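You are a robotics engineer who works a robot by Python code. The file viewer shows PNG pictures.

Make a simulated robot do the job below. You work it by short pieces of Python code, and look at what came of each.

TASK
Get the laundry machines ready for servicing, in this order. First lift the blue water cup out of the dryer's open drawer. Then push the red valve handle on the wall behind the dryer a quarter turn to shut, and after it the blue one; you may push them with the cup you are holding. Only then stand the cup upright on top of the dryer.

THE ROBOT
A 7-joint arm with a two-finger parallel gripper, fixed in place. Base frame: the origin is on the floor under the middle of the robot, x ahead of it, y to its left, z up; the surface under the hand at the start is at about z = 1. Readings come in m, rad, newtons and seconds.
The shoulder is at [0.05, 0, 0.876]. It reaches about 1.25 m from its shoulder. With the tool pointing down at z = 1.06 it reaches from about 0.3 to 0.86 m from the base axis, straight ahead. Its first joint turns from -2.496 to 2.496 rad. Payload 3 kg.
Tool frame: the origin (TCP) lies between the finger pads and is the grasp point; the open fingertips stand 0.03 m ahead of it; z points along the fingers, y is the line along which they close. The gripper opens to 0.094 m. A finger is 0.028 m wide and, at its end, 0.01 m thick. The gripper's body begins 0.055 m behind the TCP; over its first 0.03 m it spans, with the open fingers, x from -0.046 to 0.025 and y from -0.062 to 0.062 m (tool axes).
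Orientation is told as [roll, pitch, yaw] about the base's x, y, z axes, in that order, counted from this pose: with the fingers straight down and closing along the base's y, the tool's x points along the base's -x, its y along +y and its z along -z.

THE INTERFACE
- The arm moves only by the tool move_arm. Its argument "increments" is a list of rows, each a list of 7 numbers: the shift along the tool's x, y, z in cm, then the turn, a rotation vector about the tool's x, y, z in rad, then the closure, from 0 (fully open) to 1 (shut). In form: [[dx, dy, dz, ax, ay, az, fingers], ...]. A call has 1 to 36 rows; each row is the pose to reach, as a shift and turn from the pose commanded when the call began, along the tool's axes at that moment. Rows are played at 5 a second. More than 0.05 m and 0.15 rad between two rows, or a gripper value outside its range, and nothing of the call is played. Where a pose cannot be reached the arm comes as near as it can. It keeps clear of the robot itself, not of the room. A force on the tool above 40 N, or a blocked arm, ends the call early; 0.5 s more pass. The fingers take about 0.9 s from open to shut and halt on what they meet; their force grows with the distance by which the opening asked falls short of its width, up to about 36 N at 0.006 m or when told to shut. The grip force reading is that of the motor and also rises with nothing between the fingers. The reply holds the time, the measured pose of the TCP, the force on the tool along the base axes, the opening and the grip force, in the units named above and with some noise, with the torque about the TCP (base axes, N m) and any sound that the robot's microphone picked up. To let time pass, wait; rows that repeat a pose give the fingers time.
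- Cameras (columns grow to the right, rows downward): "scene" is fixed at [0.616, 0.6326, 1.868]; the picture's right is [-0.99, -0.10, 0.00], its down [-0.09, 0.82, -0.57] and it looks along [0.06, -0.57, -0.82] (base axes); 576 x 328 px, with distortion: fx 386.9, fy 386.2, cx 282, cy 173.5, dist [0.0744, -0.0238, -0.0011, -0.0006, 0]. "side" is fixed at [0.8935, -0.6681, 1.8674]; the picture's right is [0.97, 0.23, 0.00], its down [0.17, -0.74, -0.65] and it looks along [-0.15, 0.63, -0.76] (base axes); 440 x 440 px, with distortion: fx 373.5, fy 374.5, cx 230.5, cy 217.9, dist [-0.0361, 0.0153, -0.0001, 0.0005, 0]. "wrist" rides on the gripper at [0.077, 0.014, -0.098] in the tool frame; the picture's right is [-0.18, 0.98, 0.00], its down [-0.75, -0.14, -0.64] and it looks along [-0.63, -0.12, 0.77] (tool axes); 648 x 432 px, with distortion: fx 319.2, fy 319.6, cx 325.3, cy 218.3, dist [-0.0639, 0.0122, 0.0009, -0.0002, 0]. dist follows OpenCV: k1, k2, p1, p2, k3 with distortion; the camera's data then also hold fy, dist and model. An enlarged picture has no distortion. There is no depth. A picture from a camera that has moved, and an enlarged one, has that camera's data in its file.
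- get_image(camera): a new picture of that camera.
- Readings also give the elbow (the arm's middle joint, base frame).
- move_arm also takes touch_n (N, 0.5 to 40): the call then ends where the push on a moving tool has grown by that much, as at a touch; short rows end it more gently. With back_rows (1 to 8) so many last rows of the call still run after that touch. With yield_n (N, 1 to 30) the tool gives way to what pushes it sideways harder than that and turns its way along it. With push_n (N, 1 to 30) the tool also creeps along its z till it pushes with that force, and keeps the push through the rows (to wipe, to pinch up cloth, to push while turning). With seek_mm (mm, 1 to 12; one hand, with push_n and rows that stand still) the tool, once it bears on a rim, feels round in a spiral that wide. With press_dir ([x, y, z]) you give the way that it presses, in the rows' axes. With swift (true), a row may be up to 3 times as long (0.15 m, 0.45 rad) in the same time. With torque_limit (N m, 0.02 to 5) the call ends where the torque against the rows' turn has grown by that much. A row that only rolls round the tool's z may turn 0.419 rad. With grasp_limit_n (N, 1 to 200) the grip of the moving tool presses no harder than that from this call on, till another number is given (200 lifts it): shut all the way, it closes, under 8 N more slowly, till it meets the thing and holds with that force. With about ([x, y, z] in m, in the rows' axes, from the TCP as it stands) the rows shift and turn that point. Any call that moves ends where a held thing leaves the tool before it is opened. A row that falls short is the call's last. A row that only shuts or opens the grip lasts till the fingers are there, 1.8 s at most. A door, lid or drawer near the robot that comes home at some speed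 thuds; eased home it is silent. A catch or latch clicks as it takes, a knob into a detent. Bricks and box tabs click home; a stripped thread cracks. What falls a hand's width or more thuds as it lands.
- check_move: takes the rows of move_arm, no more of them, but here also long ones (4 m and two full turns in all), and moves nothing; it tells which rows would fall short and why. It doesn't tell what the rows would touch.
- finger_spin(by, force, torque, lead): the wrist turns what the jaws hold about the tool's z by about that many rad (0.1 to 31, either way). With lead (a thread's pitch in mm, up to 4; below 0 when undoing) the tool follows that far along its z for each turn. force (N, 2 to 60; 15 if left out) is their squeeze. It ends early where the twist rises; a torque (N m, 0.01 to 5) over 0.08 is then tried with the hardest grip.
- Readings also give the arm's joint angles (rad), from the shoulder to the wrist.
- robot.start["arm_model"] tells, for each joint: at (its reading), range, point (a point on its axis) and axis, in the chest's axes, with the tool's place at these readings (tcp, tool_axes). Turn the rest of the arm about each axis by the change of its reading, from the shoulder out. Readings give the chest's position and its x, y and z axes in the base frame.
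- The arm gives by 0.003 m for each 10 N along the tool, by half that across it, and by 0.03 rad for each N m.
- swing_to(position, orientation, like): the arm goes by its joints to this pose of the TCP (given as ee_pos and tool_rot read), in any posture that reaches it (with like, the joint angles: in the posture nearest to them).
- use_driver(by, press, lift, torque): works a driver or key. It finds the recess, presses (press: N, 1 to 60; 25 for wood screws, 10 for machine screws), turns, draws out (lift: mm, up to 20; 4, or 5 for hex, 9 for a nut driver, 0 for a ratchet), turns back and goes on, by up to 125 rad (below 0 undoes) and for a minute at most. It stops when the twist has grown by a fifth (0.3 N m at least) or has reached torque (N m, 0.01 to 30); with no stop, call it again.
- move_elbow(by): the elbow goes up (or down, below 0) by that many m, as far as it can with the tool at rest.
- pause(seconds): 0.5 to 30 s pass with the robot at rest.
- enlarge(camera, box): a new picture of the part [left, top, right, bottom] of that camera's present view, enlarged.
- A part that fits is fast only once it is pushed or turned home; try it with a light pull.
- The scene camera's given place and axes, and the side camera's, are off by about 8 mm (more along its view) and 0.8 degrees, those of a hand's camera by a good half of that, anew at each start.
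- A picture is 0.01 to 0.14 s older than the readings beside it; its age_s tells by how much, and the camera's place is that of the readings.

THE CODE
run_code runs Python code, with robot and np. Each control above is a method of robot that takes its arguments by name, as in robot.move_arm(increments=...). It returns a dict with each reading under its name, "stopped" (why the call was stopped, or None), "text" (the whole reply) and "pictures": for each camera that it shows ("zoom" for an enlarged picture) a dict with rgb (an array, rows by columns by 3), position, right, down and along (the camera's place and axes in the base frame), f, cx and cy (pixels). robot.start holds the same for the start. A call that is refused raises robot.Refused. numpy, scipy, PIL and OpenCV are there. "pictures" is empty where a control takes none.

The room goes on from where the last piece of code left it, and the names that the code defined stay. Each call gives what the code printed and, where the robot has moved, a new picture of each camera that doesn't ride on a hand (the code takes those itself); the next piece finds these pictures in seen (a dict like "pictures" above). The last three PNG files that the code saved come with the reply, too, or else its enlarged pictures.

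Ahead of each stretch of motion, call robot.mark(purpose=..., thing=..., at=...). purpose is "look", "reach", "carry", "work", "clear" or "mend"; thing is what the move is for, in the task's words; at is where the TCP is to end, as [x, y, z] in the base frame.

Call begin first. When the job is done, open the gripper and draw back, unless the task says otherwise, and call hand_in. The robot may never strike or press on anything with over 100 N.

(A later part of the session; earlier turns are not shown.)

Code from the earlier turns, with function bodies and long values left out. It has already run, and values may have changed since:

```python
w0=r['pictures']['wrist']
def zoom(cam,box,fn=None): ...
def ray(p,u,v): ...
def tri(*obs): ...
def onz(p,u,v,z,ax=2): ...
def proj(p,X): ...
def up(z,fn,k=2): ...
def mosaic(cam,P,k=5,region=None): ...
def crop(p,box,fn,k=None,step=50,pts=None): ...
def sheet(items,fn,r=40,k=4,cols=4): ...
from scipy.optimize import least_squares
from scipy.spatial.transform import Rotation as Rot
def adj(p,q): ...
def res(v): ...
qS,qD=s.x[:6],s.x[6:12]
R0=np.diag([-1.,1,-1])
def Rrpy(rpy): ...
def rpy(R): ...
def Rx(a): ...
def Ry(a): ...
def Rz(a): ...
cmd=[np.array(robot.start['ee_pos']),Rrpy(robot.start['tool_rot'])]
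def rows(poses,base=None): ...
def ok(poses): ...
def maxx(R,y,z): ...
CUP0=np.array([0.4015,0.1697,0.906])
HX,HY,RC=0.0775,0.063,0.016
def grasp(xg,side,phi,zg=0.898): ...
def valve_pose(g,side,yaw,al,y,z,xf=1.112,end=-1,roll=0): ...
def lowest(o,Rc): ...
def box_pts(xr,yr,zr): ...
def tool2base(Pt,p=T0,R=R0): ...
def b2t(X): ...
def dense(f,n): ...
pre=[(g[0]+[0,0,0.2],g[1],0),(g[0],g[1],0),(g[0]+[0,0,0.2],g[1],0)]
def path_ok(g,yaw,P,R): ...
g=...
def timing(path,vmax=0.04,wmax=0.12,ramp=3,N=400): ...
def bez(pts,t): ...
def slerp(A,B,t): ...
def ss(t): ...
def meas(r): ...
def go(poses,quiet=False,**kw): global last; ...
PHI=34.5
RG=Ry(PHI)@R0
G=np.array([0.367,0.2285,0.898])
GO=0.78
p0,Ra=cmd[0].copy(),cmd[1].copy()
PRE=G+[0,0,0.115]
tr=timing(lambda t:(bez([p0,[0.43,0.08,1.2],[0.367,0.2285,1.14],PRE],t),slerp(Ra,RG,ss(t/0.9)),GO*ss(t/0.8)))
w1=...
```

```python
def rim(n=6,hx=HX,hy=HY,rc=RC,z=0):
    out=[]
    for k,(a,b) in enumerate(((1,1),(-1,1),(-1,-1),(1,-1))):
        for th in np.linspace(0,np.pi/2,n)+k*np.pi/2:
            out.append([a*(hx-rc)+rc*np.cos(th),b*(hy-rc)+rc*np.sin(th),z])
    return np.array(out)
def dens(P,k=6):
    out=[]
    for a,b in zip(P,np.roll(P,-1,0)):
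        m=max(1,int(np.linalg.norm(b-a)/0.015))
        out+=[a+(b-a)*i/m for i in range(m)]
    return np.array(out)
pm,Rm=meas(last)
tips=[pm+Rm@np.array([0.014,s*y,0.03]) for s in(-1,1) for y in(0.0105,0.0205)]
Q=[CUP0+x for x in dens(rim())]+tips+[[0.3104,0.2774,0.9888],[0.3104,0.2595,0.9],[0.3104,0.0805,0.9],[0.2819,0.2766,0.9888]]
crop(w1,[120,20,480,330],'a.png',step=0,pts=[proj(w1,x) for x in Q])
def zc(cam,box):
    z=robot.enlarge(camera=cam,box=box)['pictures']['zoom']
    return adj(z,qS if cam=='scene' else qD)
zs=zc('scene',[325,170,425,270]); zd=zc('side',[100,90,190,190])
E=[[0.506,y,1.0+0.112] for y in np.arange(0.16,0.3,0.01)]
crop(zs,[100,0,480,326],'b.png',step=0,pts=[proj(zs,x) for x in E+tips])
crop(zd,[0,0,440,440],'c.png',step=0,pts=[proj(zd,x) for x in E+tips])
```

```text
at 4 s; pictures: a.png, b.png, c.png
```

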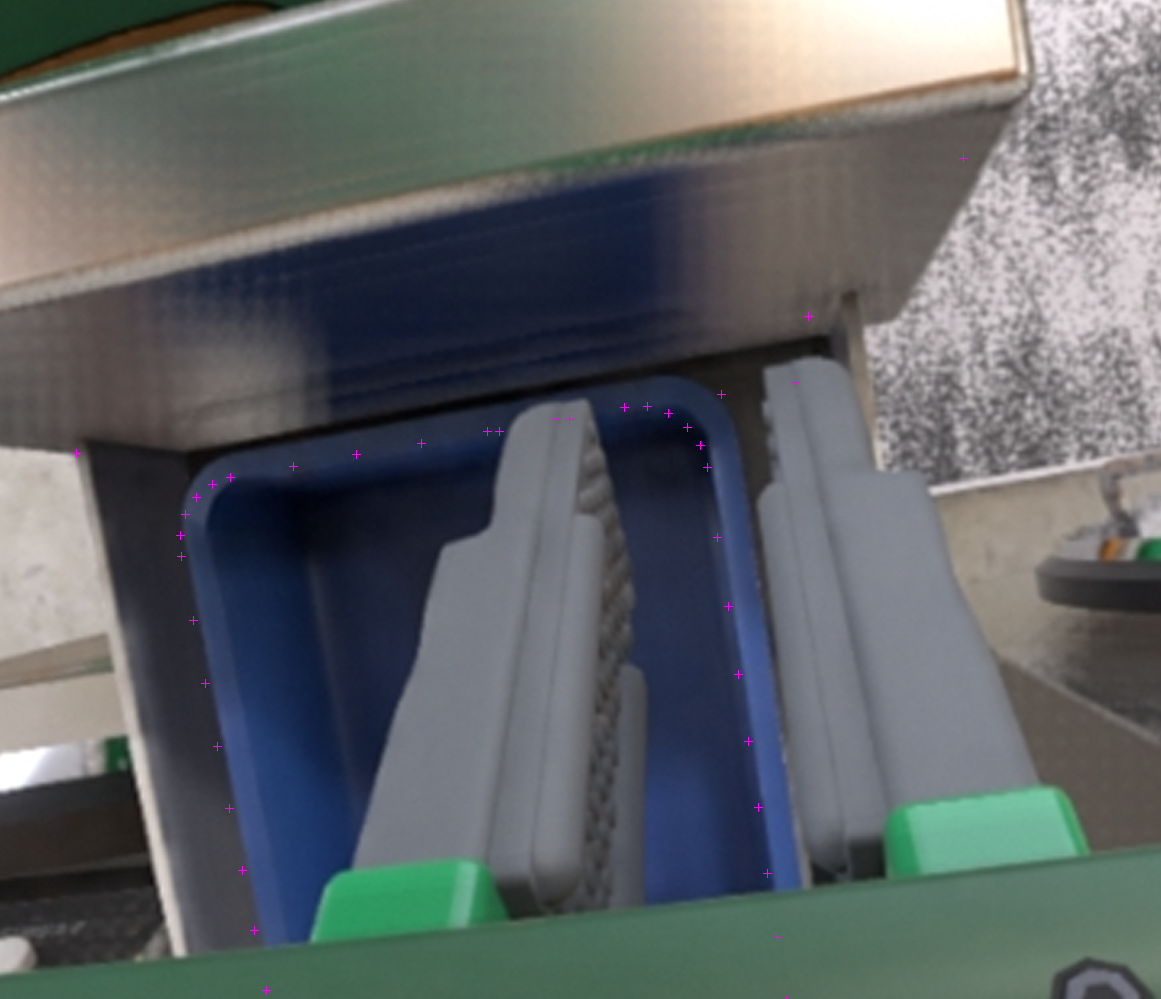

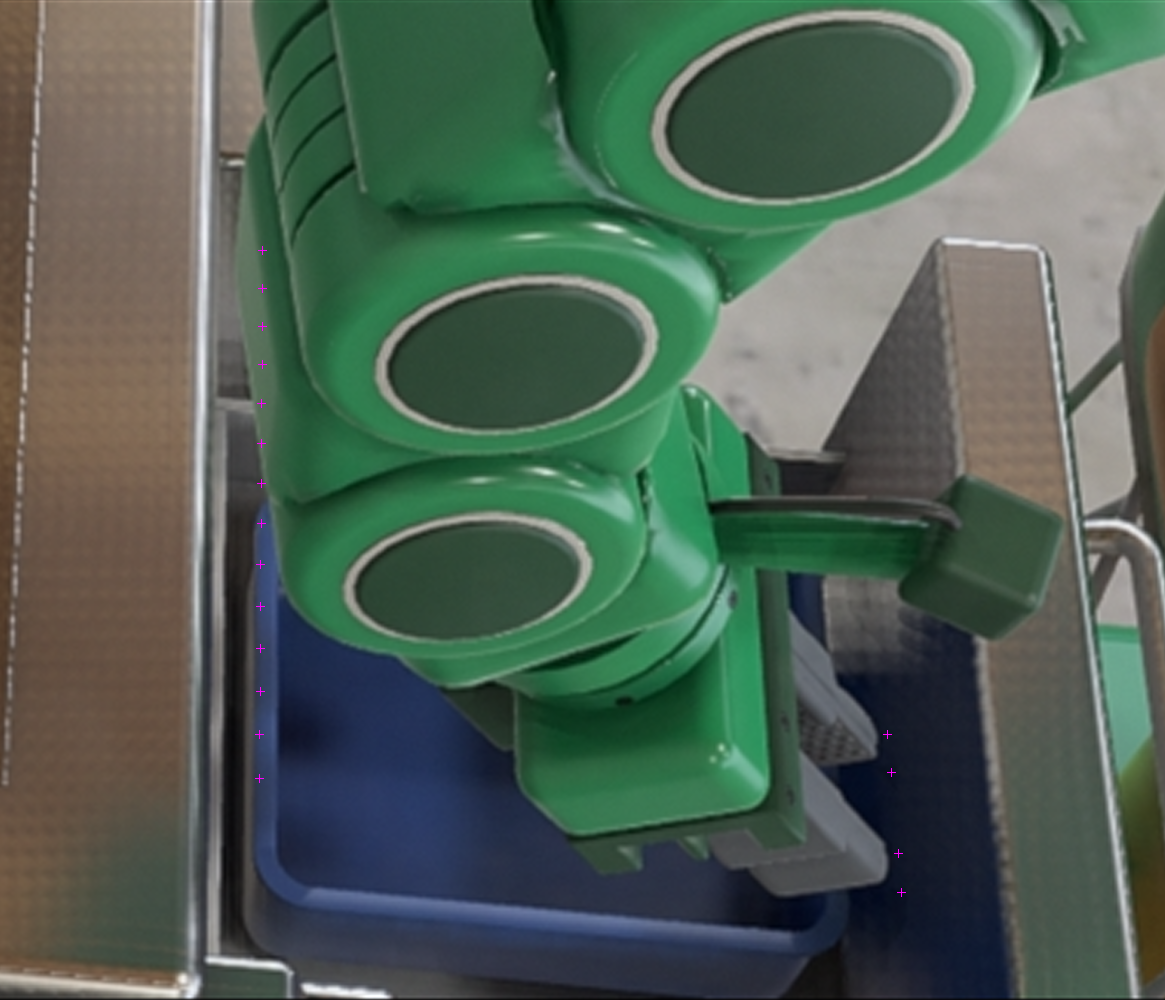

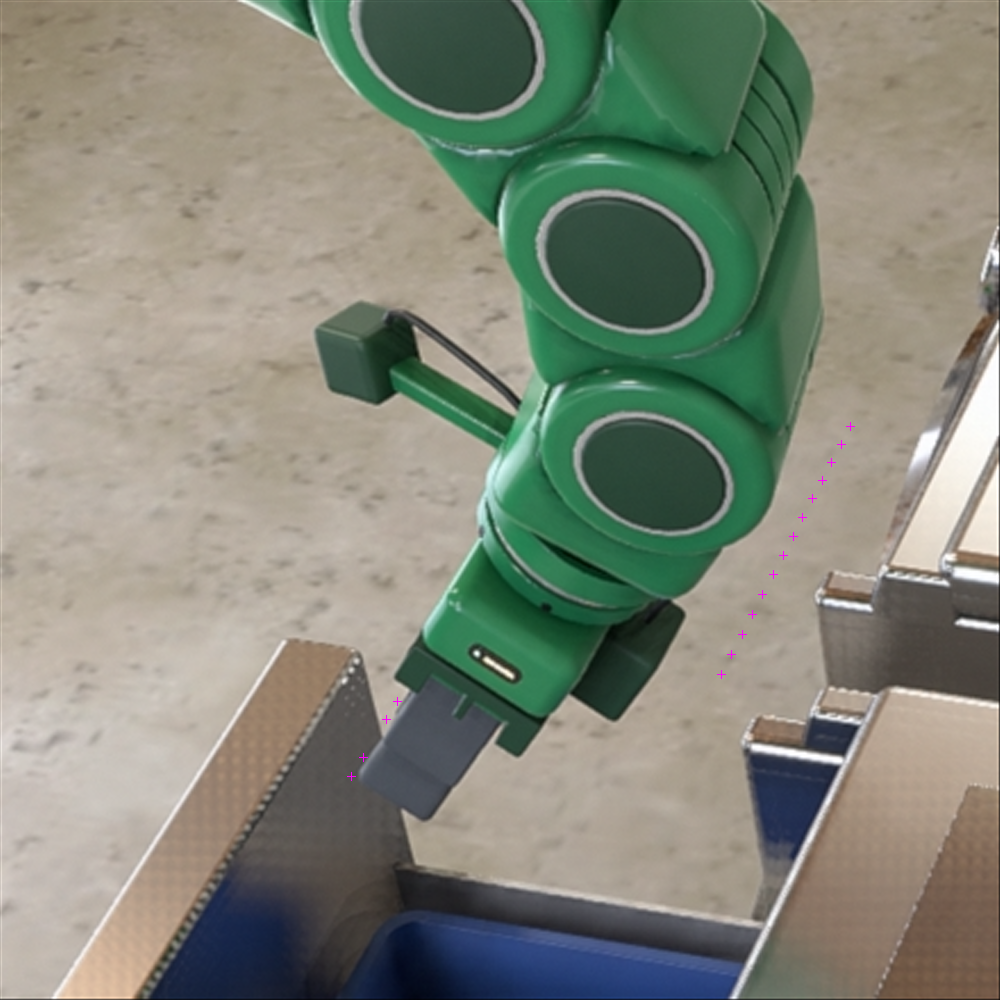

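```python
k=1161/360
def wp(u,v): return (120+u/k,20+v/k)
obs=[([0.3104,0.2774,0.9888],wp(1026,82),1.5),([0.3125,0.2595,0.9],wp(857,292),1),([0.3125,0.0805,0.9],wp(80,441),1),([0.3104,0.2774,0.8523],wp(897,320),3)]
def wadj(p,q,Rt):
    return adj(p,np.r_[Rt@q[:3],Rt@q[3:]])
def linedist(p,A,B,uv):
    o,d=ray(p,*uv); n=np.cross(np.array(B)-A,d); n/=np.linalg.norm(n); return (o-A)@n
lines=[([0.33,0.107,0.906],[0.47,0.107,0.906],[wp(188,560),wp(262,938)]),([0.33,0.2325,0.906],[0.47,0.2325,0.906],[wp(740,460),wp(775,690)]),
([0.324,0.11,0.906],[0.324,0.23,0.906],[wp(250,449),wp(640,378)]),([0.33,0.0805,0.9],[0.5,0.0805,0.9],[wp(170,950)])]
def resw(q):
    p=wadj(w1,q,Rm); r=[]
    for X,uv,sg in obs: r+=list((proj(p,X)-uv)/sg)
    for A,B,U in lines: r+=[linedist(p,np.array(A),B,uv)/0.001 for uv in U]
    r+=list((proj(wadj(w0,q,R0),[0.5511,-0.3395,1.0004])-(181,136.3))/1.5)
    return np.r_[r,q[:3]/0.005,q[3:]/0.008]
sw=least_squares(resw,np.zeros(6)); qW=sw.x; print(qW,np.round(sw.fun,1))
W1=wadj(w1,qW,Rm)
def tool_plane(p,pt,Rt,uv,x=0.014):
    o,d=ray(p,*uv); o=Rt.T@(o-pt); d=Rt.T@d; return (o+d*(x-o[0])/d[0]).round(4)
for nm,uv in dict(Rtip_in=(765,368),Rtip_out=(845,365),Rstep_base=(876,472),Rstep_out=(925,475),Rmid=(968,605),Rbase=(1035,785),Rpad=(760,495),Ltip_in=(588,400),Ltip_out=(512,415),Lstep=(442,547),Lmid=(418,670),Lbase=(355,865),Lpad=(600,520)).items():
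    print(nm,tool_plane(W1,pm,Rm,wp(*uv)))
print('drawer wall inner',onz(W1,*wp(842,295),0.9),'rim in',onz(W1,*wp(712,480),0.906),'rim out',onz(W1,*wp(742,470),0.906))
```

```text
[-0.0107 -0.007   0.0063  0.0026  0.0086  0.004 ] [ 1.9  0.1 -3.4  0.4 -0.9 -0.4  0.6 -0.3 -0.3  0.  -0.   0.1  0.6  0.4 -1.4  1.7 -1.  -2.1 -1.4  1.3  0.3  1.1  0.5]
Rtip_in [0.014  0.0091 0.022 ]
Rtip_out [0.014  0.0181 0.0193]
Rstep_base [ 0.014   0.0179 -0.0047]
Rstep_out [ 0.014   0.0222 -0.0065]
Rmid [ 0.014   0.0218 -0.0265]
Rbase [ 0.014   0.0219 -0.0456]
Rpad [ 0.014   0.0066 -0.0056]
Ltip_in [ 0.014  -0.0122  0.0215]
Ltip_out [ 0.014  -0.0216  0.0211]
Lstep [ 0.014  -0.0255 -0.0059]
Lmid [ 0.014  -0.0242 -0.0248]
Lbase [ 0.014  -0.0249 -0.0456]
Lpad [ 0.014  -0.0093 -0.0055]
drawer wall inner [0.3127 0.2586 0.9   ] rim in [0.347  0.2261 0.906 ] rim out [0.3459 0.2326 0.906 ]
at 4 s; pictures: none, as the robot has not moved
```

```python
cmd[0]=np.array(last['ee_pos'])
G=np.array([0.3665,0.2292,0.898]); p0=cmd[0].copy()
zs_=[0.12,0.36,0.60,0.77,0.89,0.96,1.0]
tr=[(np.r_[p0[:2]+(G-p0)[:2]*min(1,2*t),p0[2]+(G[2]-p0[2])*t],RG,0.83) for t in zs_]
robot.mark(purpose='reach',thing='blue water cup',at=G.tolist())
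r=go(tr)
if not r['stopped'] and np.linalg.norm(r['wrist_force'])<3:
    r=go([(G,RG,1.0)])
w2=robot.get_image(camera='wrist')['pictures']['wrist']; up(w2,'a.png')
zs=zc('scene',[325,190,425,290]); zd=zc('side',[100,130,190,220]); up(zs,'b.png'); up(zd,'c.png')
```

```text
t: 6.1
ee_pos: [0.3693, 0.2291, 0.9008]
tool_rot: [0.003, 0.602, -0.002]
wrist_force: [-0.7, 0.1, -0.1]
torque: [0.0, 0.0, 0.01]
width: 0.0158
grip_force: 0.1
joint angles: [-0.347, 0.173, -0.195, 0.49, 0.604, 0.433, 0.086]
elbow: [0.3757, 0.2164, 1.3341]
joints allow a turn about the tool's z of: [3.142, -3.84]
chest position: [-0.0003, -0.0073, 0.9633]
chest axes: [[1.0, -0.0004, -0.0001], [0.0004, 1.0, 0.0074], [0.0001, -0.0074, 1.0]]
t: 6.7
ee_pos: [0.3692, 0.2291, 0.9003]
tool_rot: [0.002, 0.604, 0.0]
wrist_force: [0.3, 0.2, -0.2]
mean force: [0.07, 0.02, -0.29]
torque: [0.05, 0.03, 0.01]
width: 0.0065
grip_force: 35.7
joint angles: [-0.347, 0.173, -0.194, 0.49, 0.604, 0.433, 0.084]
elbow: [0.3757, 0.2164, 1.3341]
joints allow a turn about the tool's z of: [3.142, -3.84]
chest position: [-0.0003, -0.0073, 0.9633]
chest axes: [[1.0, -0.0004, -0.0001], [0.0004, 1.0, 0.0074], [0.0001, -0.0074, 1.0]]
at 7 s; pictures: scene, side, a.png, b.png, c.png
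```

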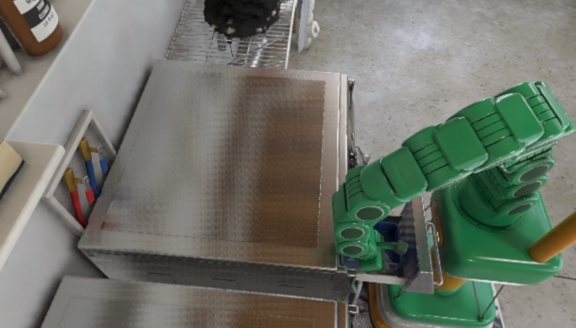

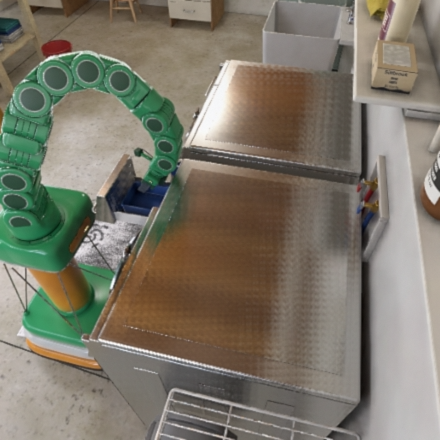

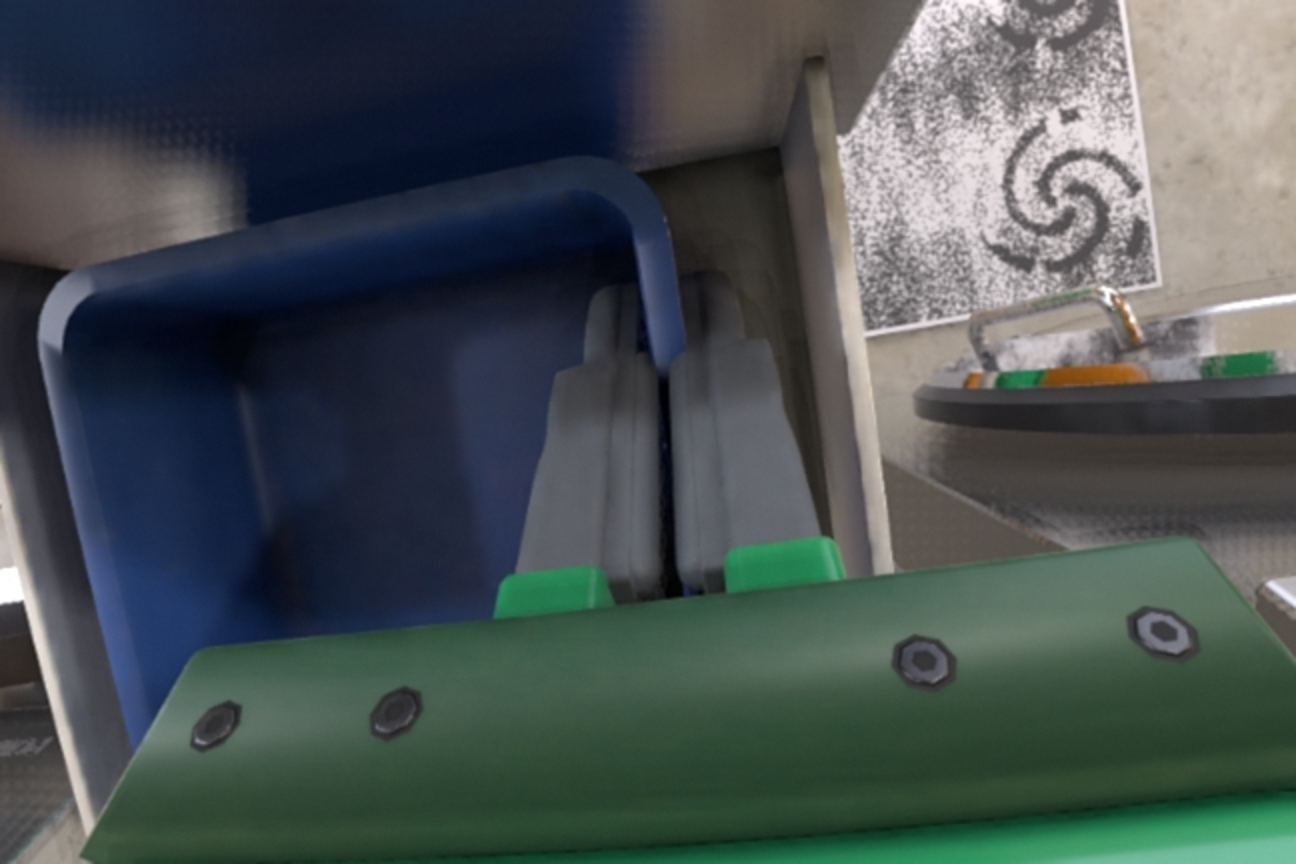

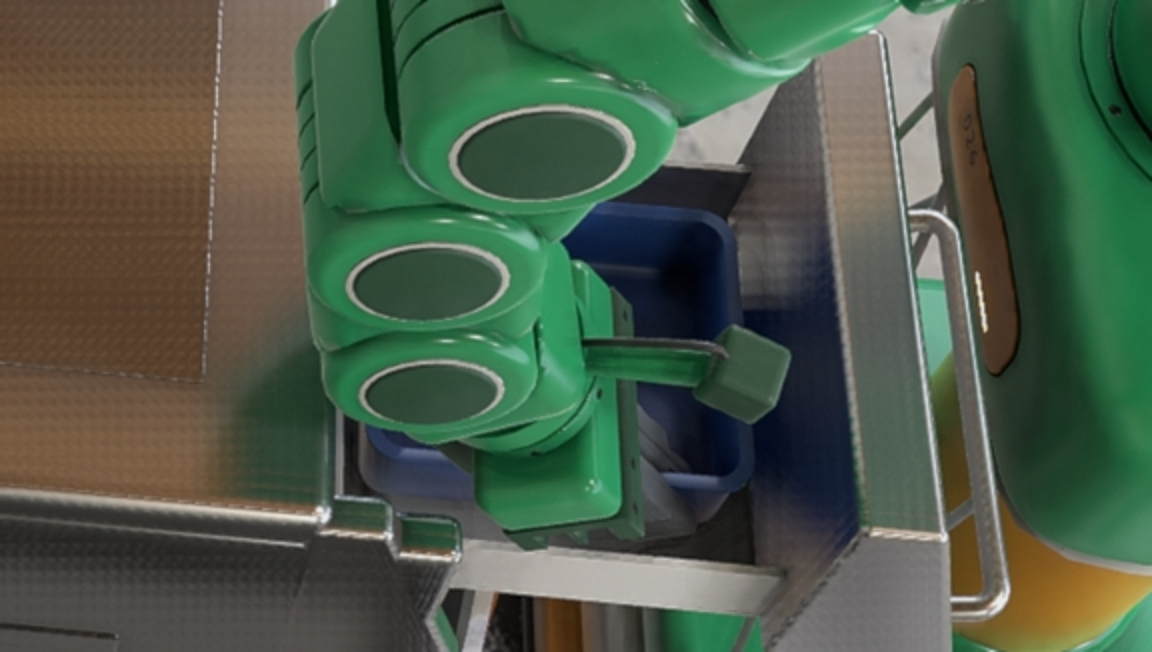

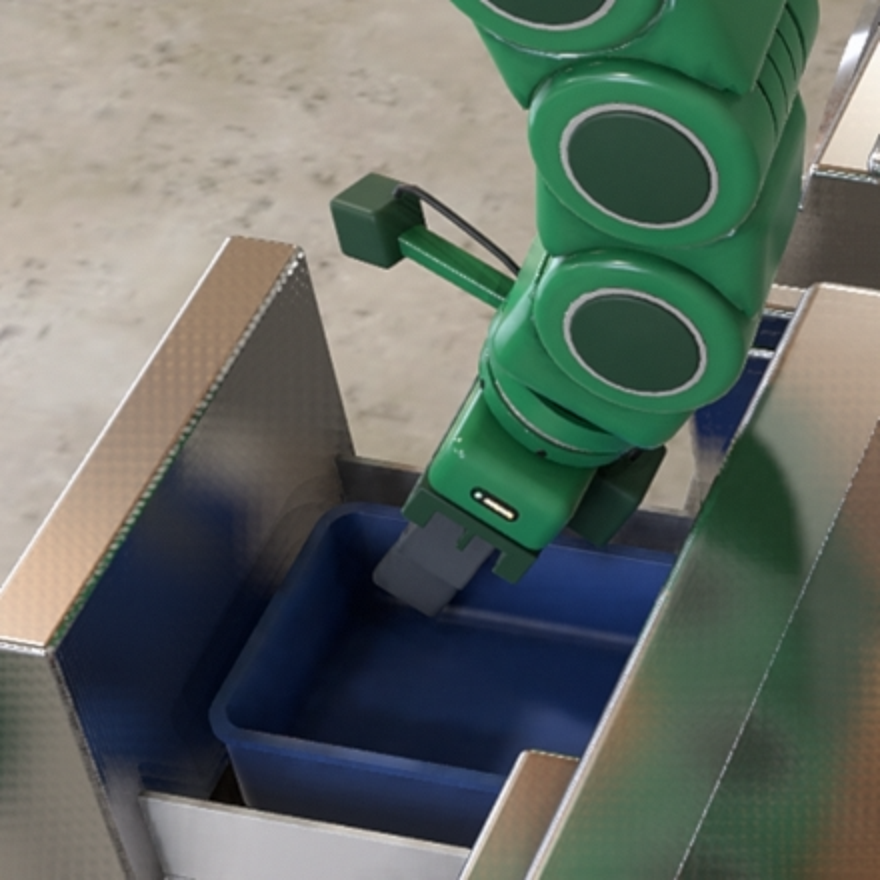

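```python
GM,RGM=meas(last)
cmd[0]=G+np.array([0.0017,-0.0014,0.0031]); p0=cmd[0].copy()
L=p0+[0.012,-0.005,0.185]
tr=timing(lambda t:(bez([p0,p0+[0.006,0,0.04],p0+[0.005,0,0.15],L],t),RG,1.0),vmax=0.035,ramp=3)
print(len(tr),ok(tr))
robot.mark(purpose='carry',thing='blue water cup',at=L.tolist())
r=go(tr)
w3=robot.get_image(camera='wrist')['pictures']['wrist']; up(w3,'a.png')
def cup_pose(pt,Rt): 
    Rc=Rt@HR; return pt+Rt@Hp,Rc
HR=RG.T.copy(); Hp=RG.T@(CUP0-GM)
o,Rc=cup_pose(*meas(last))
zs=zc('scene',[325,180,445,290]); zd=zc('side',[80,100,190,210])
Q=[o+Rc@x for x in dens(rim())]
crop(zs,[80,0,500,326],'b.png',step=0,pts=[proj(zs,x) for x in Q]); crop(zd,[0,0,440,440],'c.png',step=0,pts=[proj(zd,x) for x in Q])
```

```text
8 (True, 'every row is in reach')
t: 8.8
ee_pos: [0.3793, 0.2256, 1.0838]
tool_rot: [0.002, 0.604, 0.0]
wrist_force: [0.0, 0.1, -0.3]
torque: [0.03, -0.01, -0.01]
width: 0.0065
grip_force: 36.4
joint angles: [-0.22, 0.093, -0.229, 0.41, 0.574, 0.611, 0.187]
elbow: [0.3038, 0.1826, 1.4412]
joints allow a turn about the tool's z of: [2.967, -4.014]
chest position: [-0.0003, -0.0073, 0.9633]
chest axes: [[1.0, -0.0004, -0.0001], [0.0004, 1.0, 0.0075], [0.0001, -0.0075, 1.0]]
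at 9 s; pictures: scene, side, a.png, b.png, c.png
```

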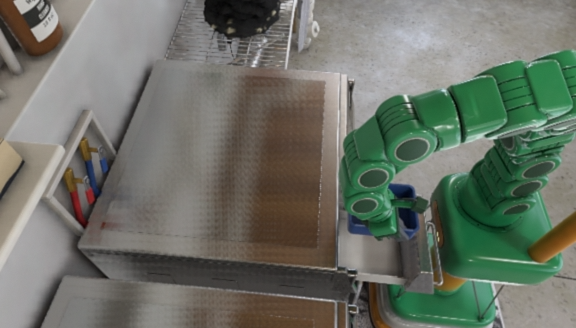

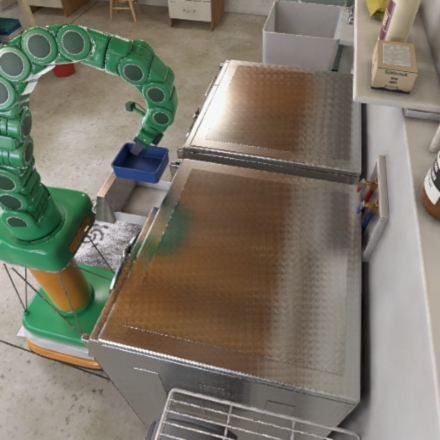

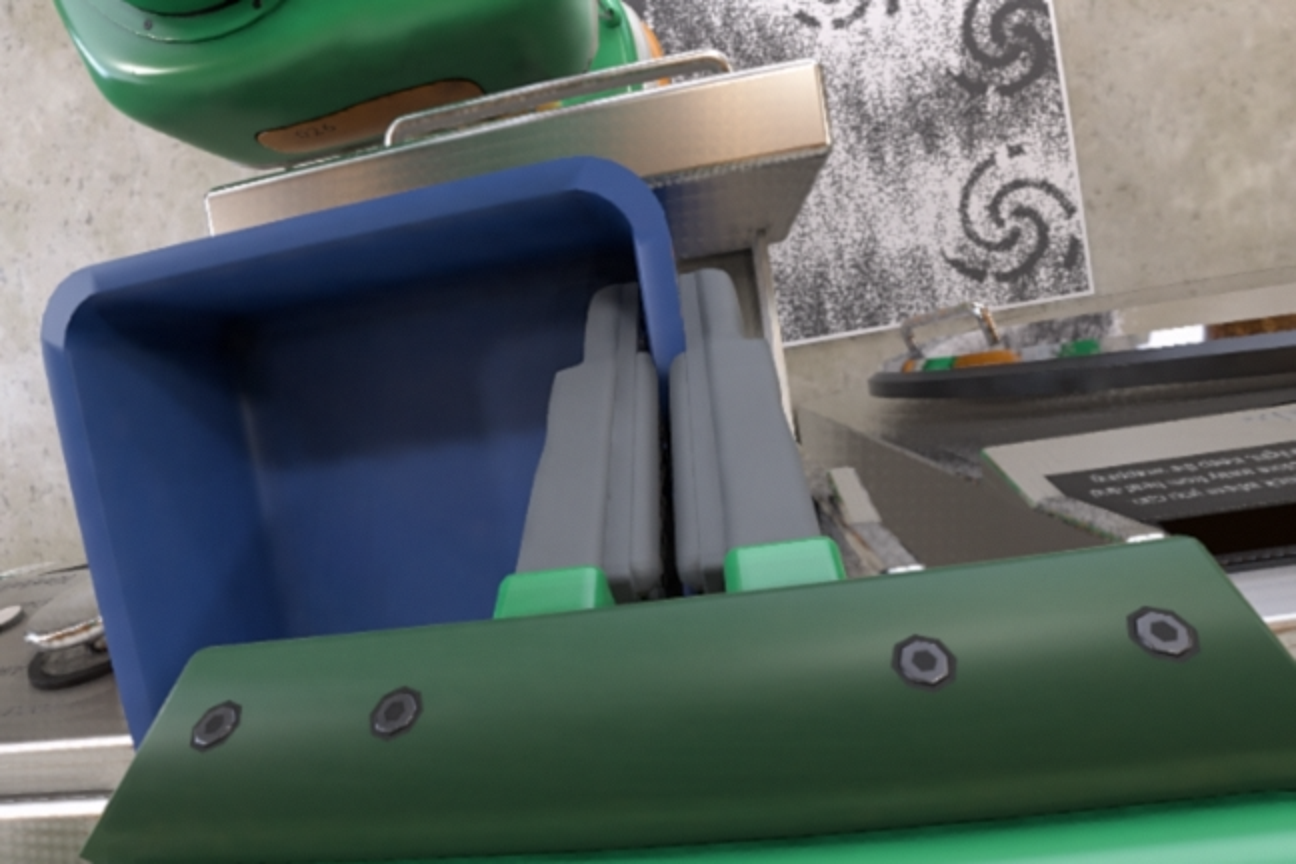

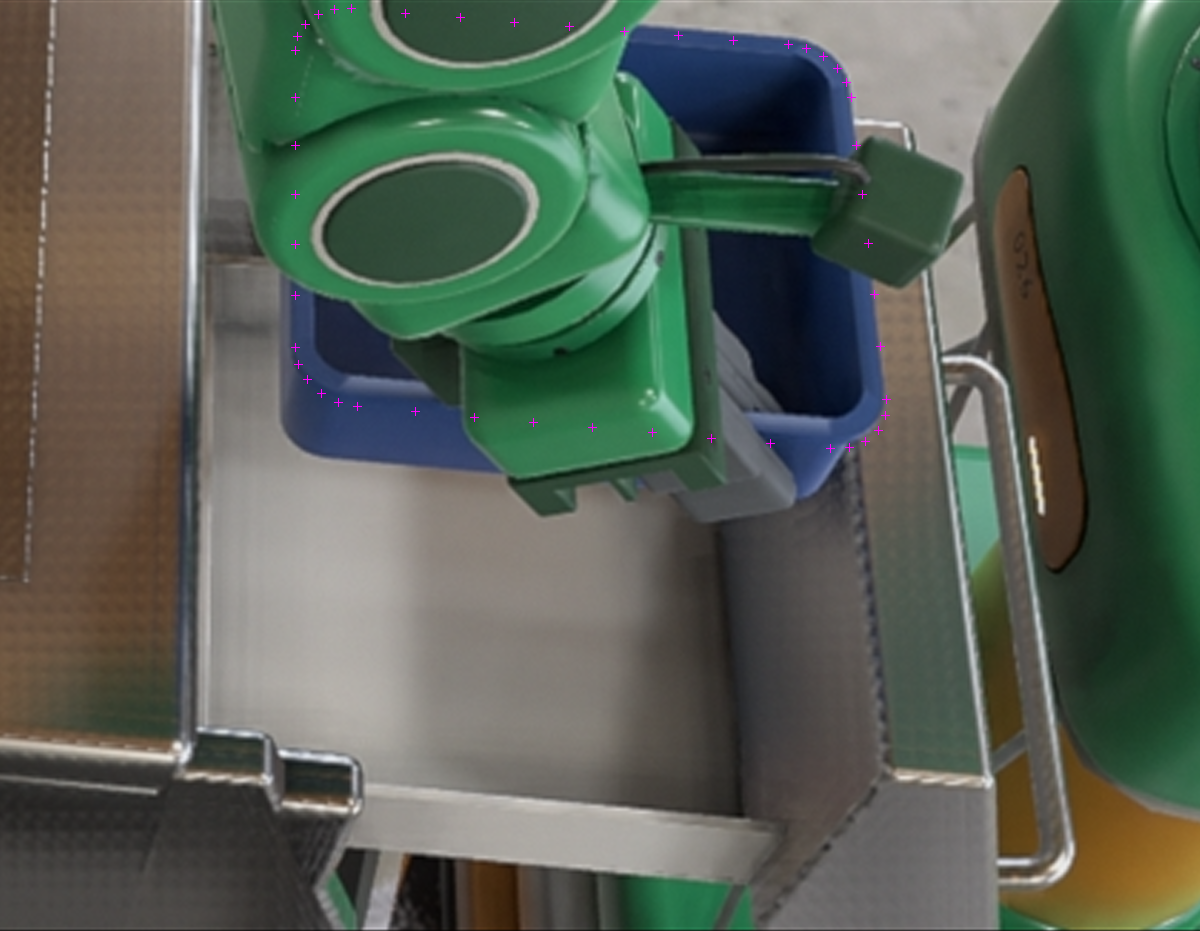

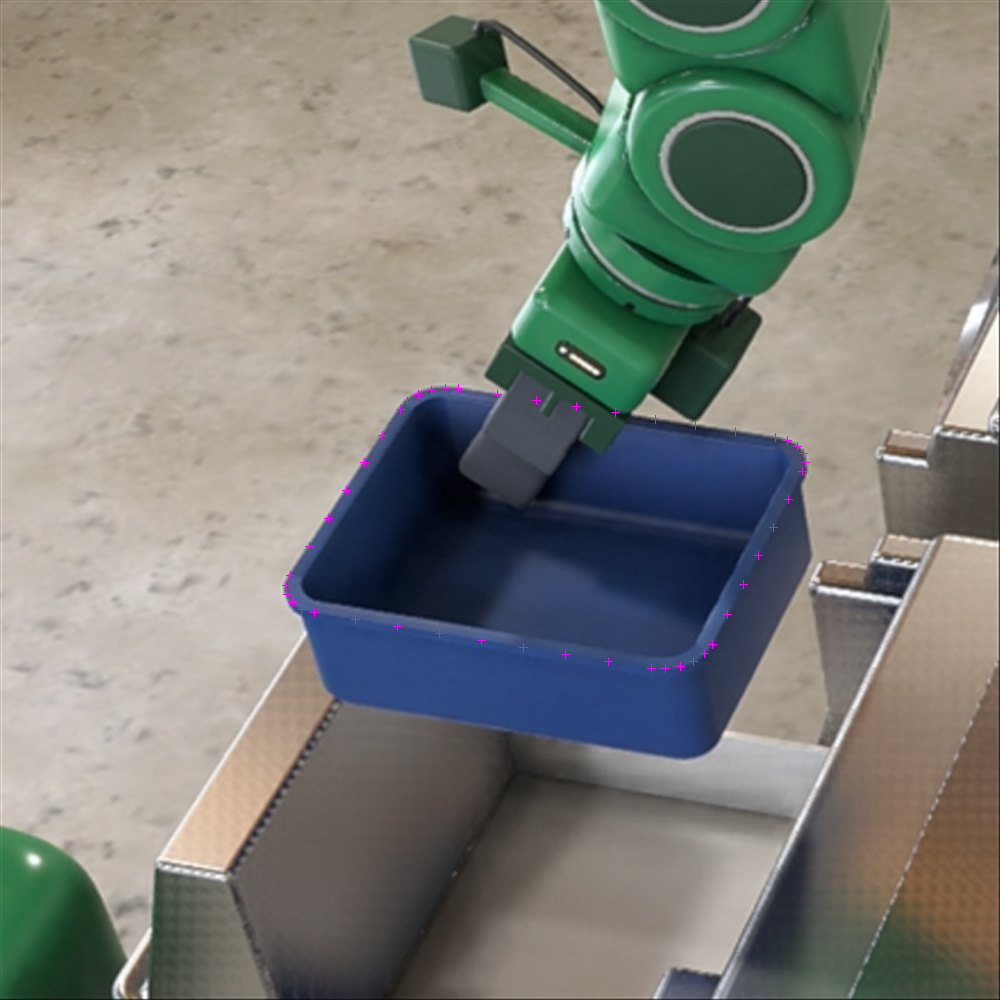

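```python
kk=1000/440
for uv in((400,714),(600,748)):
    print('bottom -y wall',Rc.T@(onz(zd,uv[0]/kk,uv[1]/kk,o[1]-0.060,1)-o))
print('bottom +x wall',Rc.T@(onz(zd,770/kk,645/kk,o[0]+0.0745,0)-o))
kz=1200/420
print('scene bottom +y',Rc.T@(onz(zs,80+420/kz,464/kz,o[1]+0.058,1)-o))
CC=np.array([-(HX-RC),-(HY-RC),0])   # centre of the leading rim corner, cup frame
def tool_for(C,al,psi=-30):
    Rc=Ry(-al)@Rz(180+psi); o=np.array(C)-Rc@CC
    Rt=Rc@HR.T
    return o-Rt@Hp,Rt
def cup_cloud():
    out=[]
    for z in np.linspace(0,-0.05,26):
        ins=0 if z>-0.005 else 0.002+0.002*(-z/0.05)
        for t in((0,0.003,0.006) if z==0 else (0,)):
            P=rim(14,HX-ins-t,HY-ins-t,RC-ins-t,z)
            for a,b in zip(P,np.roll(P,-1,0)):
                m=max(1,int(np.linalg.norm(b-a)/0.001)); out+=[a+(b-a)*i/m for i in range(m)]
    return np.array(out)
CL=cup_cloud()
PIV={'red':np.array([0.1815,1.1132]),'blue':np.array([0.0920,1.1130])}
def contact(pt,Rt,name):
    o,Rc=cup_pose(pt,Rt); X=CL@Rc.T+o
    S_=X[(X[:,0]>1.0928)&(X[:,0]<1.0995)]
    info=dict(xmax=round(X[:,0].max(),4),zmin=round(X[:,2].min(),4))
    if len(S_)==0: return info
    d=S_[:,1:]-PIV[name]; rr=np.hypot(*d.T); m=rr<0.062
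    info['yspan']=(round(S_[:,1].min(),3),round(S_[:,1].max(),3))
    if m.any():
        th=np.arctan2(d[m,0],-d[m,1])+np.arcsin(np.clip(0.0085/rr[m],0,1)); i=th.argmax()
        info.update(th=round(np.degrees(th[i]),1),r=round(rr[m][i],3))
    return {k:(float(v) if not isinstance(v,tuple) else tuple(map(float,v))) for k,v in info.items()}
pL=cmd[0].copy()
def carry(t,Pend,al,psi=-30):
    return (bez([pL,pL+[0.06,-0.03,0.03],[0.50,0.12,1.13],[Pend[0]-0.22,Pend[1],1.12],Pend],t),Ry(-al*ss((t-0.5)/0.5))@Rz((180+psi)*min(1,np.sin(min(1,t/0.8)*np.pi/2)))@RG,1.0)
Pst,Rst=tool_for([1.062,0.166,1.080],7.5)
trc=timing(lambda t:carry(t,Pst,7.5),vmax=0.044,wmax=0.135,ramp=3); print(len(trc),Pst,ok(trc))
pre=trc[1::2]+[trc[-1]]
for C in([1.092,0.166,1.078],[1.092,0.195,1.079],[1.092,0.212,1.088],[1.091,0.228,1.101],[1.089,0.24,1.113],[1.088,0.246,1.124]):
    lo,hi=0,24
    for i in range(6):
        m=(lo+hi)/2
        if ok(pre+[(*tool_for(C,m),1.0)])[0]: hi=m
        else: lo=m
    print(C,hi,contact(*tool_for(C,hi+1.5),'red'))
```

```text
bottom -y wall [-0.0415 -0.0601 -0.0463]
bottom -y wall [ 0.0337 -0.06   -0.0466]
bottom +x wall [ 0.0745  0.003  -0.0454]
scene bottom +y [ 0.0376  0.058  -0.0405]
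29 [0.9849 0.0885 1.0641] (True, 'every row is in reach')
[1.092, 0.166, 1.078] 4.5 {'xmax': 1.1092, 'zmin': 1.011, 'yspan': (0.135, 0.184), 'th': 17.8, 'r': 0.035}
[1.092, 0.195, 1.079] 6.375 {'xmax': 1.1107, 'zmin': 1.0068, 'yspan': (0.16, 0.213), 'th': 53.2, 'r': 0.046}
[1.092, 0.212, 1.088] 7.875 {'xmax': 1.112, 'zmin': 1.0117, 'yspan': (0.176, 0.23), 'th': 71.6, 'r': 0.054}
[1.091, 0.228, 1.101] 9.375 {'xmax': 1.1122, 'zmin': 1.0207, 'yspan': (0.191, 0.246), 'th': 87.9, 'r': 0.061}
[1.089, 0.24, 1.113] 10.875 {'xmax': 1.1114, 'zmin': 1.0287, 'yspan': (0.205, 0.258), 'th': 105.7, 'r': 0.034}
[1.088, 0.246, 1.124] 12.0 {'xmax': 1.1113, 'zmin': 1.0367, 'yspan': (0.211, 0.264), 'th': 117.4, 'r': 0.043}
at 9 s; pictures: scene, side
```

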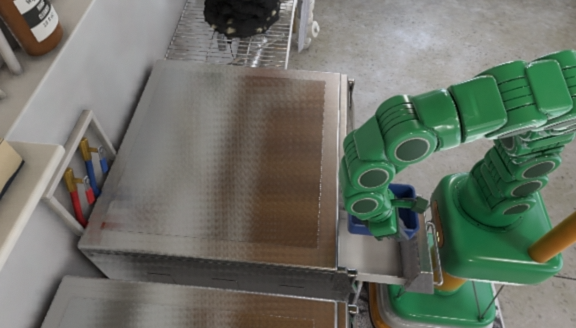

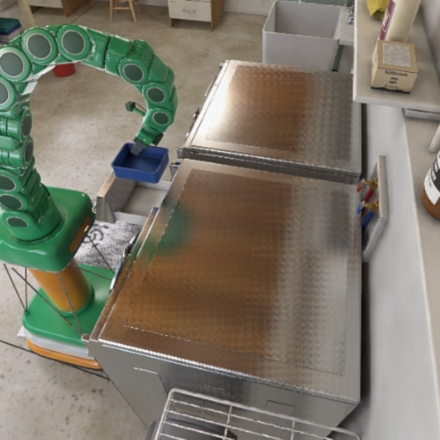

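```python
print([contact(p,R,'red')['zmin'] for p,R,g in trc])
assert min(contact(p,R,'red')['zmin'] for p,R,g in trc)>1.007
robot.mark(purpose='reach',thing='red valve handle',at=Pst.tolist())
r=go(trc)
def look(extra=[]):
    global w,zs,zd
    pt,Rt=meas(last); o,Rc=cup_pose(pt,Rt)
    w=wadj(robot.get_image(camera='wrist')['pictures']['wrist'],qW,Rt)
    zs=zc('scene',[55,140,150,240]); zd=zc('side',[310,155,400,245])
    Q=[o+Rc@x for x in dens(rim())]+list(extra)
    crop(w,[0,0,648,432],'a.png',step=0,pts=[proj(w,x) for x in Q])
    crop(zs,[110,0,470,326],'b.png',step=0,pts=[proj(zs,x) for x in Q]); crop(zd,[0,0,440,440],'c.png',step=0,pts=[proj(zd,x) for x in Q])
    print('C',o+Rc@CC)
def lever(name,th):
    th=np.radians(th); d=np.array([np.sin(th),-np.cos(th)]); n=np.array([np.cos(th),np.sin(th)])
    return [np.r_[1.093,PIV[name]+r*d+s*0.0085*n] for r in(-0.009,0.025,0.06) for s in(-1,1)]
look(lever('red',23)+lever('blue',23))
```

```text
[np.float64(1.0425), np.float64(1.0442), np.float64(1.0469), np.float64(1.0497), np.float64(1.0524), np.float64(1.055), np.float64(1.0574), np.float64(1.0597), np.float64(1.0619), np.float64(1.064), np.float64(1.0659), np.float64(1.0677), np.float64(1.0692), np.float64(1.0706), np.float64(1.0717), np.float64(1.0725), np.float64(1.0729), np.float64(1.0727), np.float64(1.0713), np.float64(1.0679), np.float64(1.0631), np.float64(1.0571), np.float64(1.0503), np.float64(1.0428), np.float64(1.0346), np.float64(1.0257), np.float64(1.017), np.float64(1.0113), np.float64(1.0088)]
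t: 15.0
ee_pos: [0.9817, 0.0901, 1.0636]
tool_rot: [-0.087, 0.713, 2.568]
wrist_force: [0.1, -0.2, -0.5]
torque: [-0.02, -0.02, 0.01]
width: 0.0065
grip_force: 35.9
joint angles: [-0.26, 0.365, 0.017, 0.112, -0.513, 0.353, -2.246]
elbow: [0.5769, 0.1267, 1.2712]
joints allow a turn about the tool's z of: [5.585, -0.698]
chest position: [-0.0002, -0.0073, 0.9633]
chest axes: [[1.0, -0.0004, -0.0002], [0.0004, 1.0, 0.0075], [0.0002, -0.0075, 1.0]]
C [1.0585 0.1679 1.0795]
at 15 s; pictures: scene, side, a.png, b.png, c.png
```

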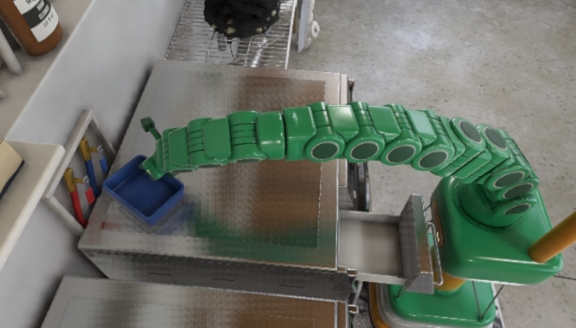

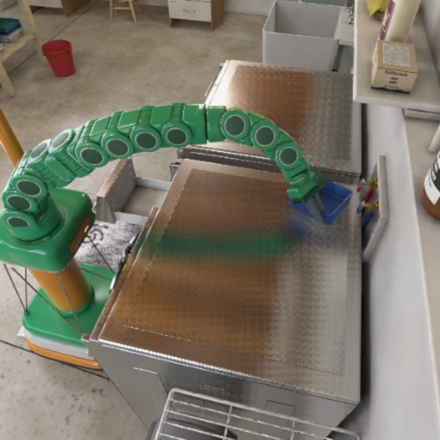

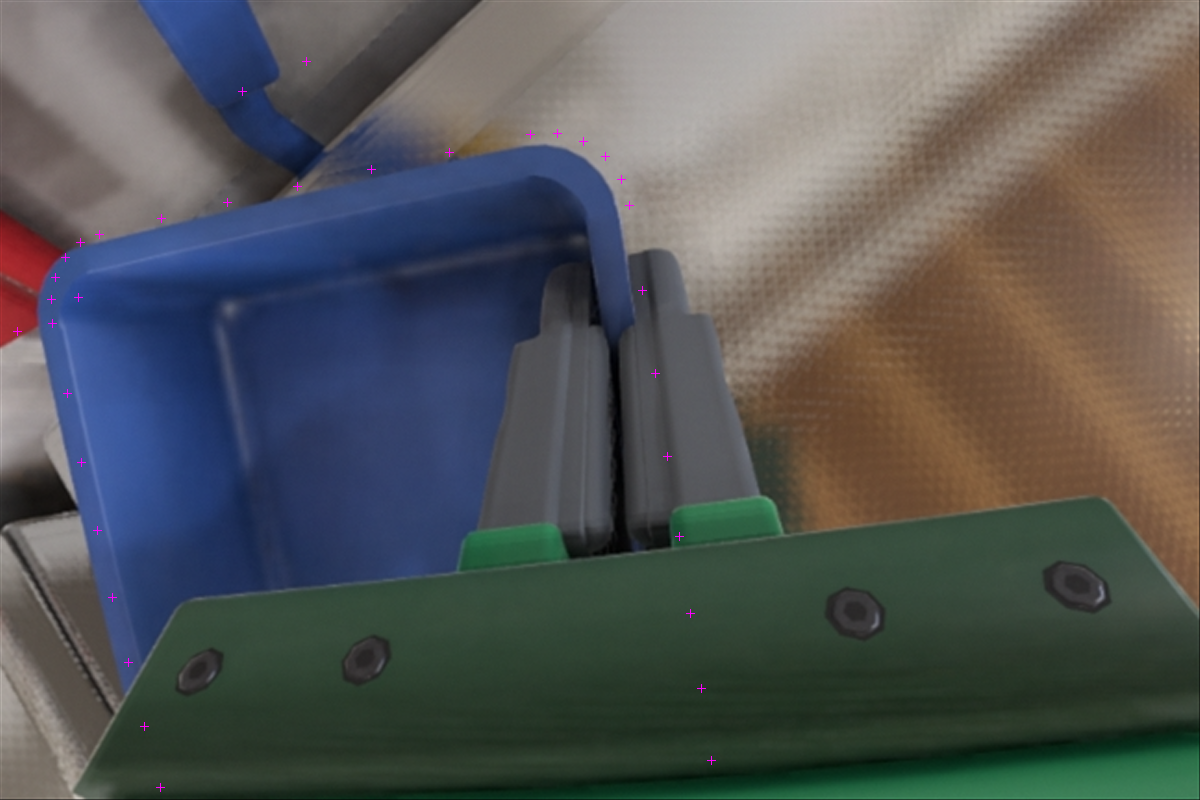

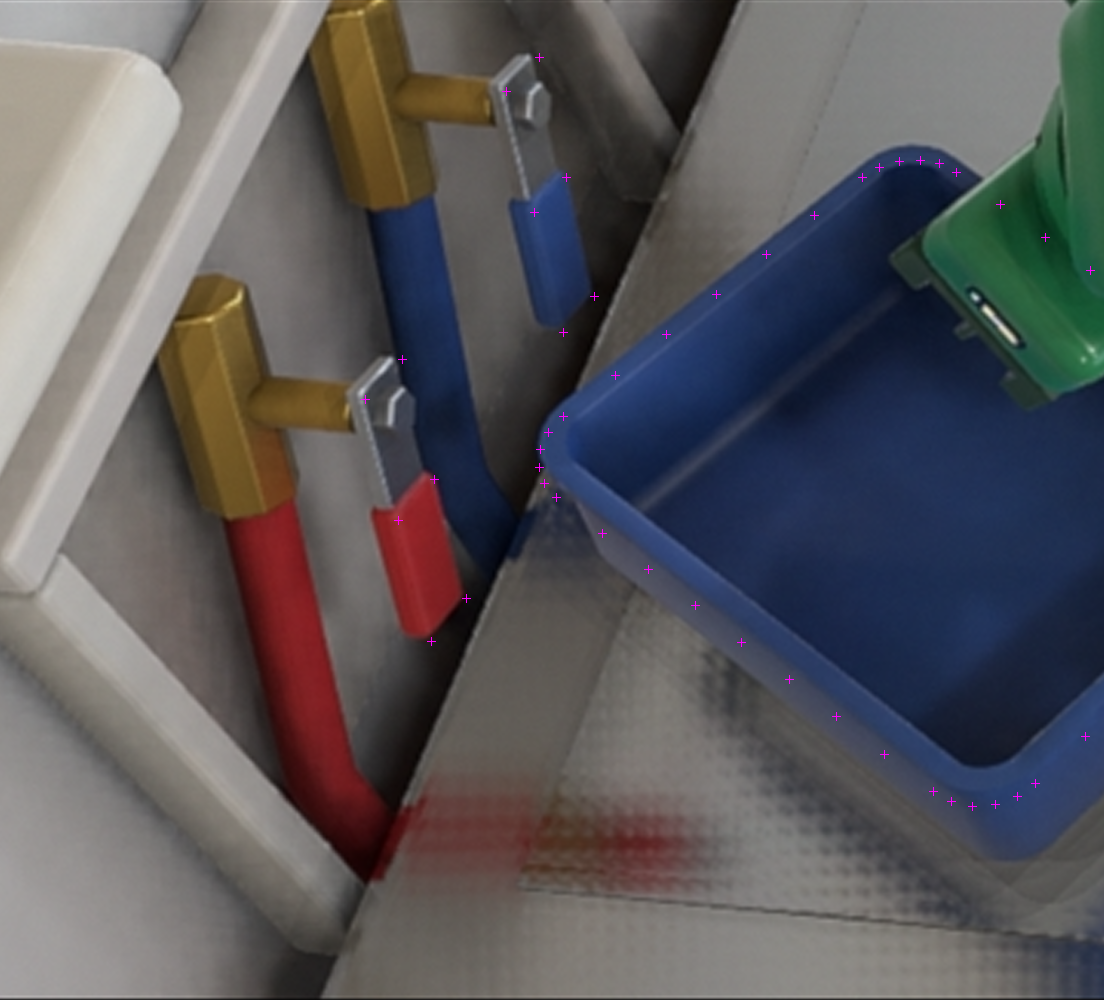

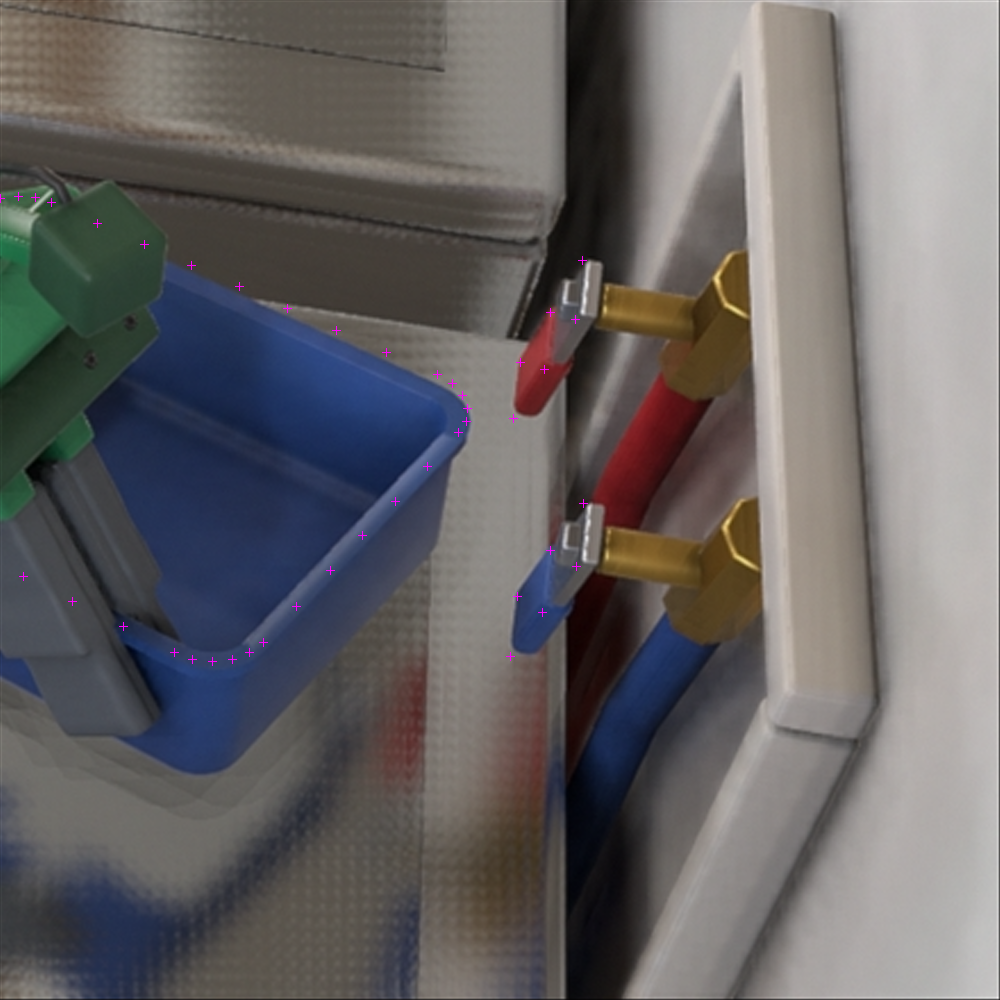

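```python
OFF=np.array([0,-0.004,0.0005])
def tf(C,al,psi=-30):
    p,R=tool_for(np.array(C)-OFF,al,psi); return (p,R,1.0)
def ct(pose,name): return contact(pose[0]+OFF,pose[1],name)
redA=[([1.070,0.162,1.0795],7.3),([1.080,0.162,1.079],7.1),([1.088,0.163,1.0785],7),([1.092,0.167,1.078],7),([1.0925,0.174,1.078],7.2),([1.0925,0.182,1.0785],7.7),([1.0925,0.190,1.0795],8.2),([1.0925,0.196,1.0815],8.6)]
tr=[tf(*a) for a in redA]
for a,p in zip(redA,tr): print(a,ct(p,'red'))
print(ok(tr))
robot.mark(purpose='work',thing='red valve handle',at=tr[-1][0].tolist())
r=go(tr,touch_n=8)
def look(extra=[]):
    global w,zs,zd
    pt,Rt=meas(last); o,Rc=cup_pose(pt,Rt); o=o+OFF
    w=wadj(robot.get_image(camera='wrist')['pictures']['wrist'],qW,Rt)
    zs=zc('scene',[50,140,145,240]); zd=zc('side',[315,155,405,245])
    Q=[o+Rc@x for x in dens(rim())]+list(extra)
    crop(w,[0,0,648,432],'a.png',step=0)
    crop(zs,[110,0,470,326],'b.png',step=0,pts=[proj(zs,x) for x in Q]); crop(zd,[0,0,440,440],'c.png',step=0,pts=[proj(zd,x) for x in Q])
    print('C',o+Rc@CC)
c=ct(meas(last),'red'); print(c)
look(lever('red',c.get('th',23)))
```

```text
([1.07, 0.162, 1.0795], 7.3) {'xmax': np.float64(1.0882), 'zmin': np.float64(1.0089)}
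([1.08, 0.162, 1.079], 7.1) {'xmax': 1.0981, 'zmin': 1.0089, 'yspan': (0.15, 0.172), 'th': -2.7, 'r': 0.062}
([1.088, 0.163, 1.0785], 7) {'xmax': 1.106, 'zmin': 1.0087, 'yspan': (0.137, 0.179), 'th': 9.1, 'r': 0.034}
([1.092, 0.167, 1.078], 7) {'xmax': 1.11, 'zmin': 1.0082, 'yspan': (0.134, 0.185), 'th': 19.4, 'r': 0.035}
([1.0925, 0.174, 1.078], 7.2) {'xmax': 1.1107, 'zmin': 1.0077, 'yspan': (0.14, 0.192), 'th': 29.9, 'r': 0.037}
([1.0925, 0.182, 1.0785], 7.7) {'xmax': 1.1111, 'zmin': 1.0068, 'yspan': (0.147, 0.2), 'th': 40.5, 'r': 0.039}
([1.0925, 0.19, 1.0795], 8.2) {'xmax': 1.1115, 'zmin': 1.0064, 'yspan': (0.155, 0.208), 'th': 49.6, 'r': 0.043}
([1.0925, 0.196, 1.0815], 8.6) {'xmax': 1.1118, 'zmin': 1.0073, 'yspan': (0.16, 0.214), 'th': 56.6, 'r': 0.045}
(True, 'every row is in reach')
t: 17.5
ee_pos: [1.0165, 0.0999, 1.0608]
tool_rot: [-0.085, 0.71, 2.564]
wrist_force: [-1.5, -1.9, -0.8]
torque: [-0.09, 0.02, -0.06]
width: 0.0065
grip_force: 36.1
joint angles: [-0.239, 0.44, -0.002, -0.007, -0.456, 0.429, -2.354]
elbow: [0.6116, 0.1359, 1.2145]
joints allow a turn about the tool's z of: [5.411, -0.698]
chest position: [-0.0002, -0.0073, 0.9633]
chest axes: [[1.0, -0.0004, -0.0002], [0.0004, 1.0, 0.0075], [0.0002, -0.0075, 1.0]]
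stopped in row 7: the force on the tool changed by as much as was asked; the commanded pose now lies on the row's line, as far along as the tool got
{'xmax': 1.112, 'zmin': 1.0064, 'yspan': (0.137, 0.193), 'th': 29.3, 'r': 0.038}
C [1.0938 0.1733 1.077 ]
at 18 s; pictures: scene, side, a.png, b.png, c.png
```

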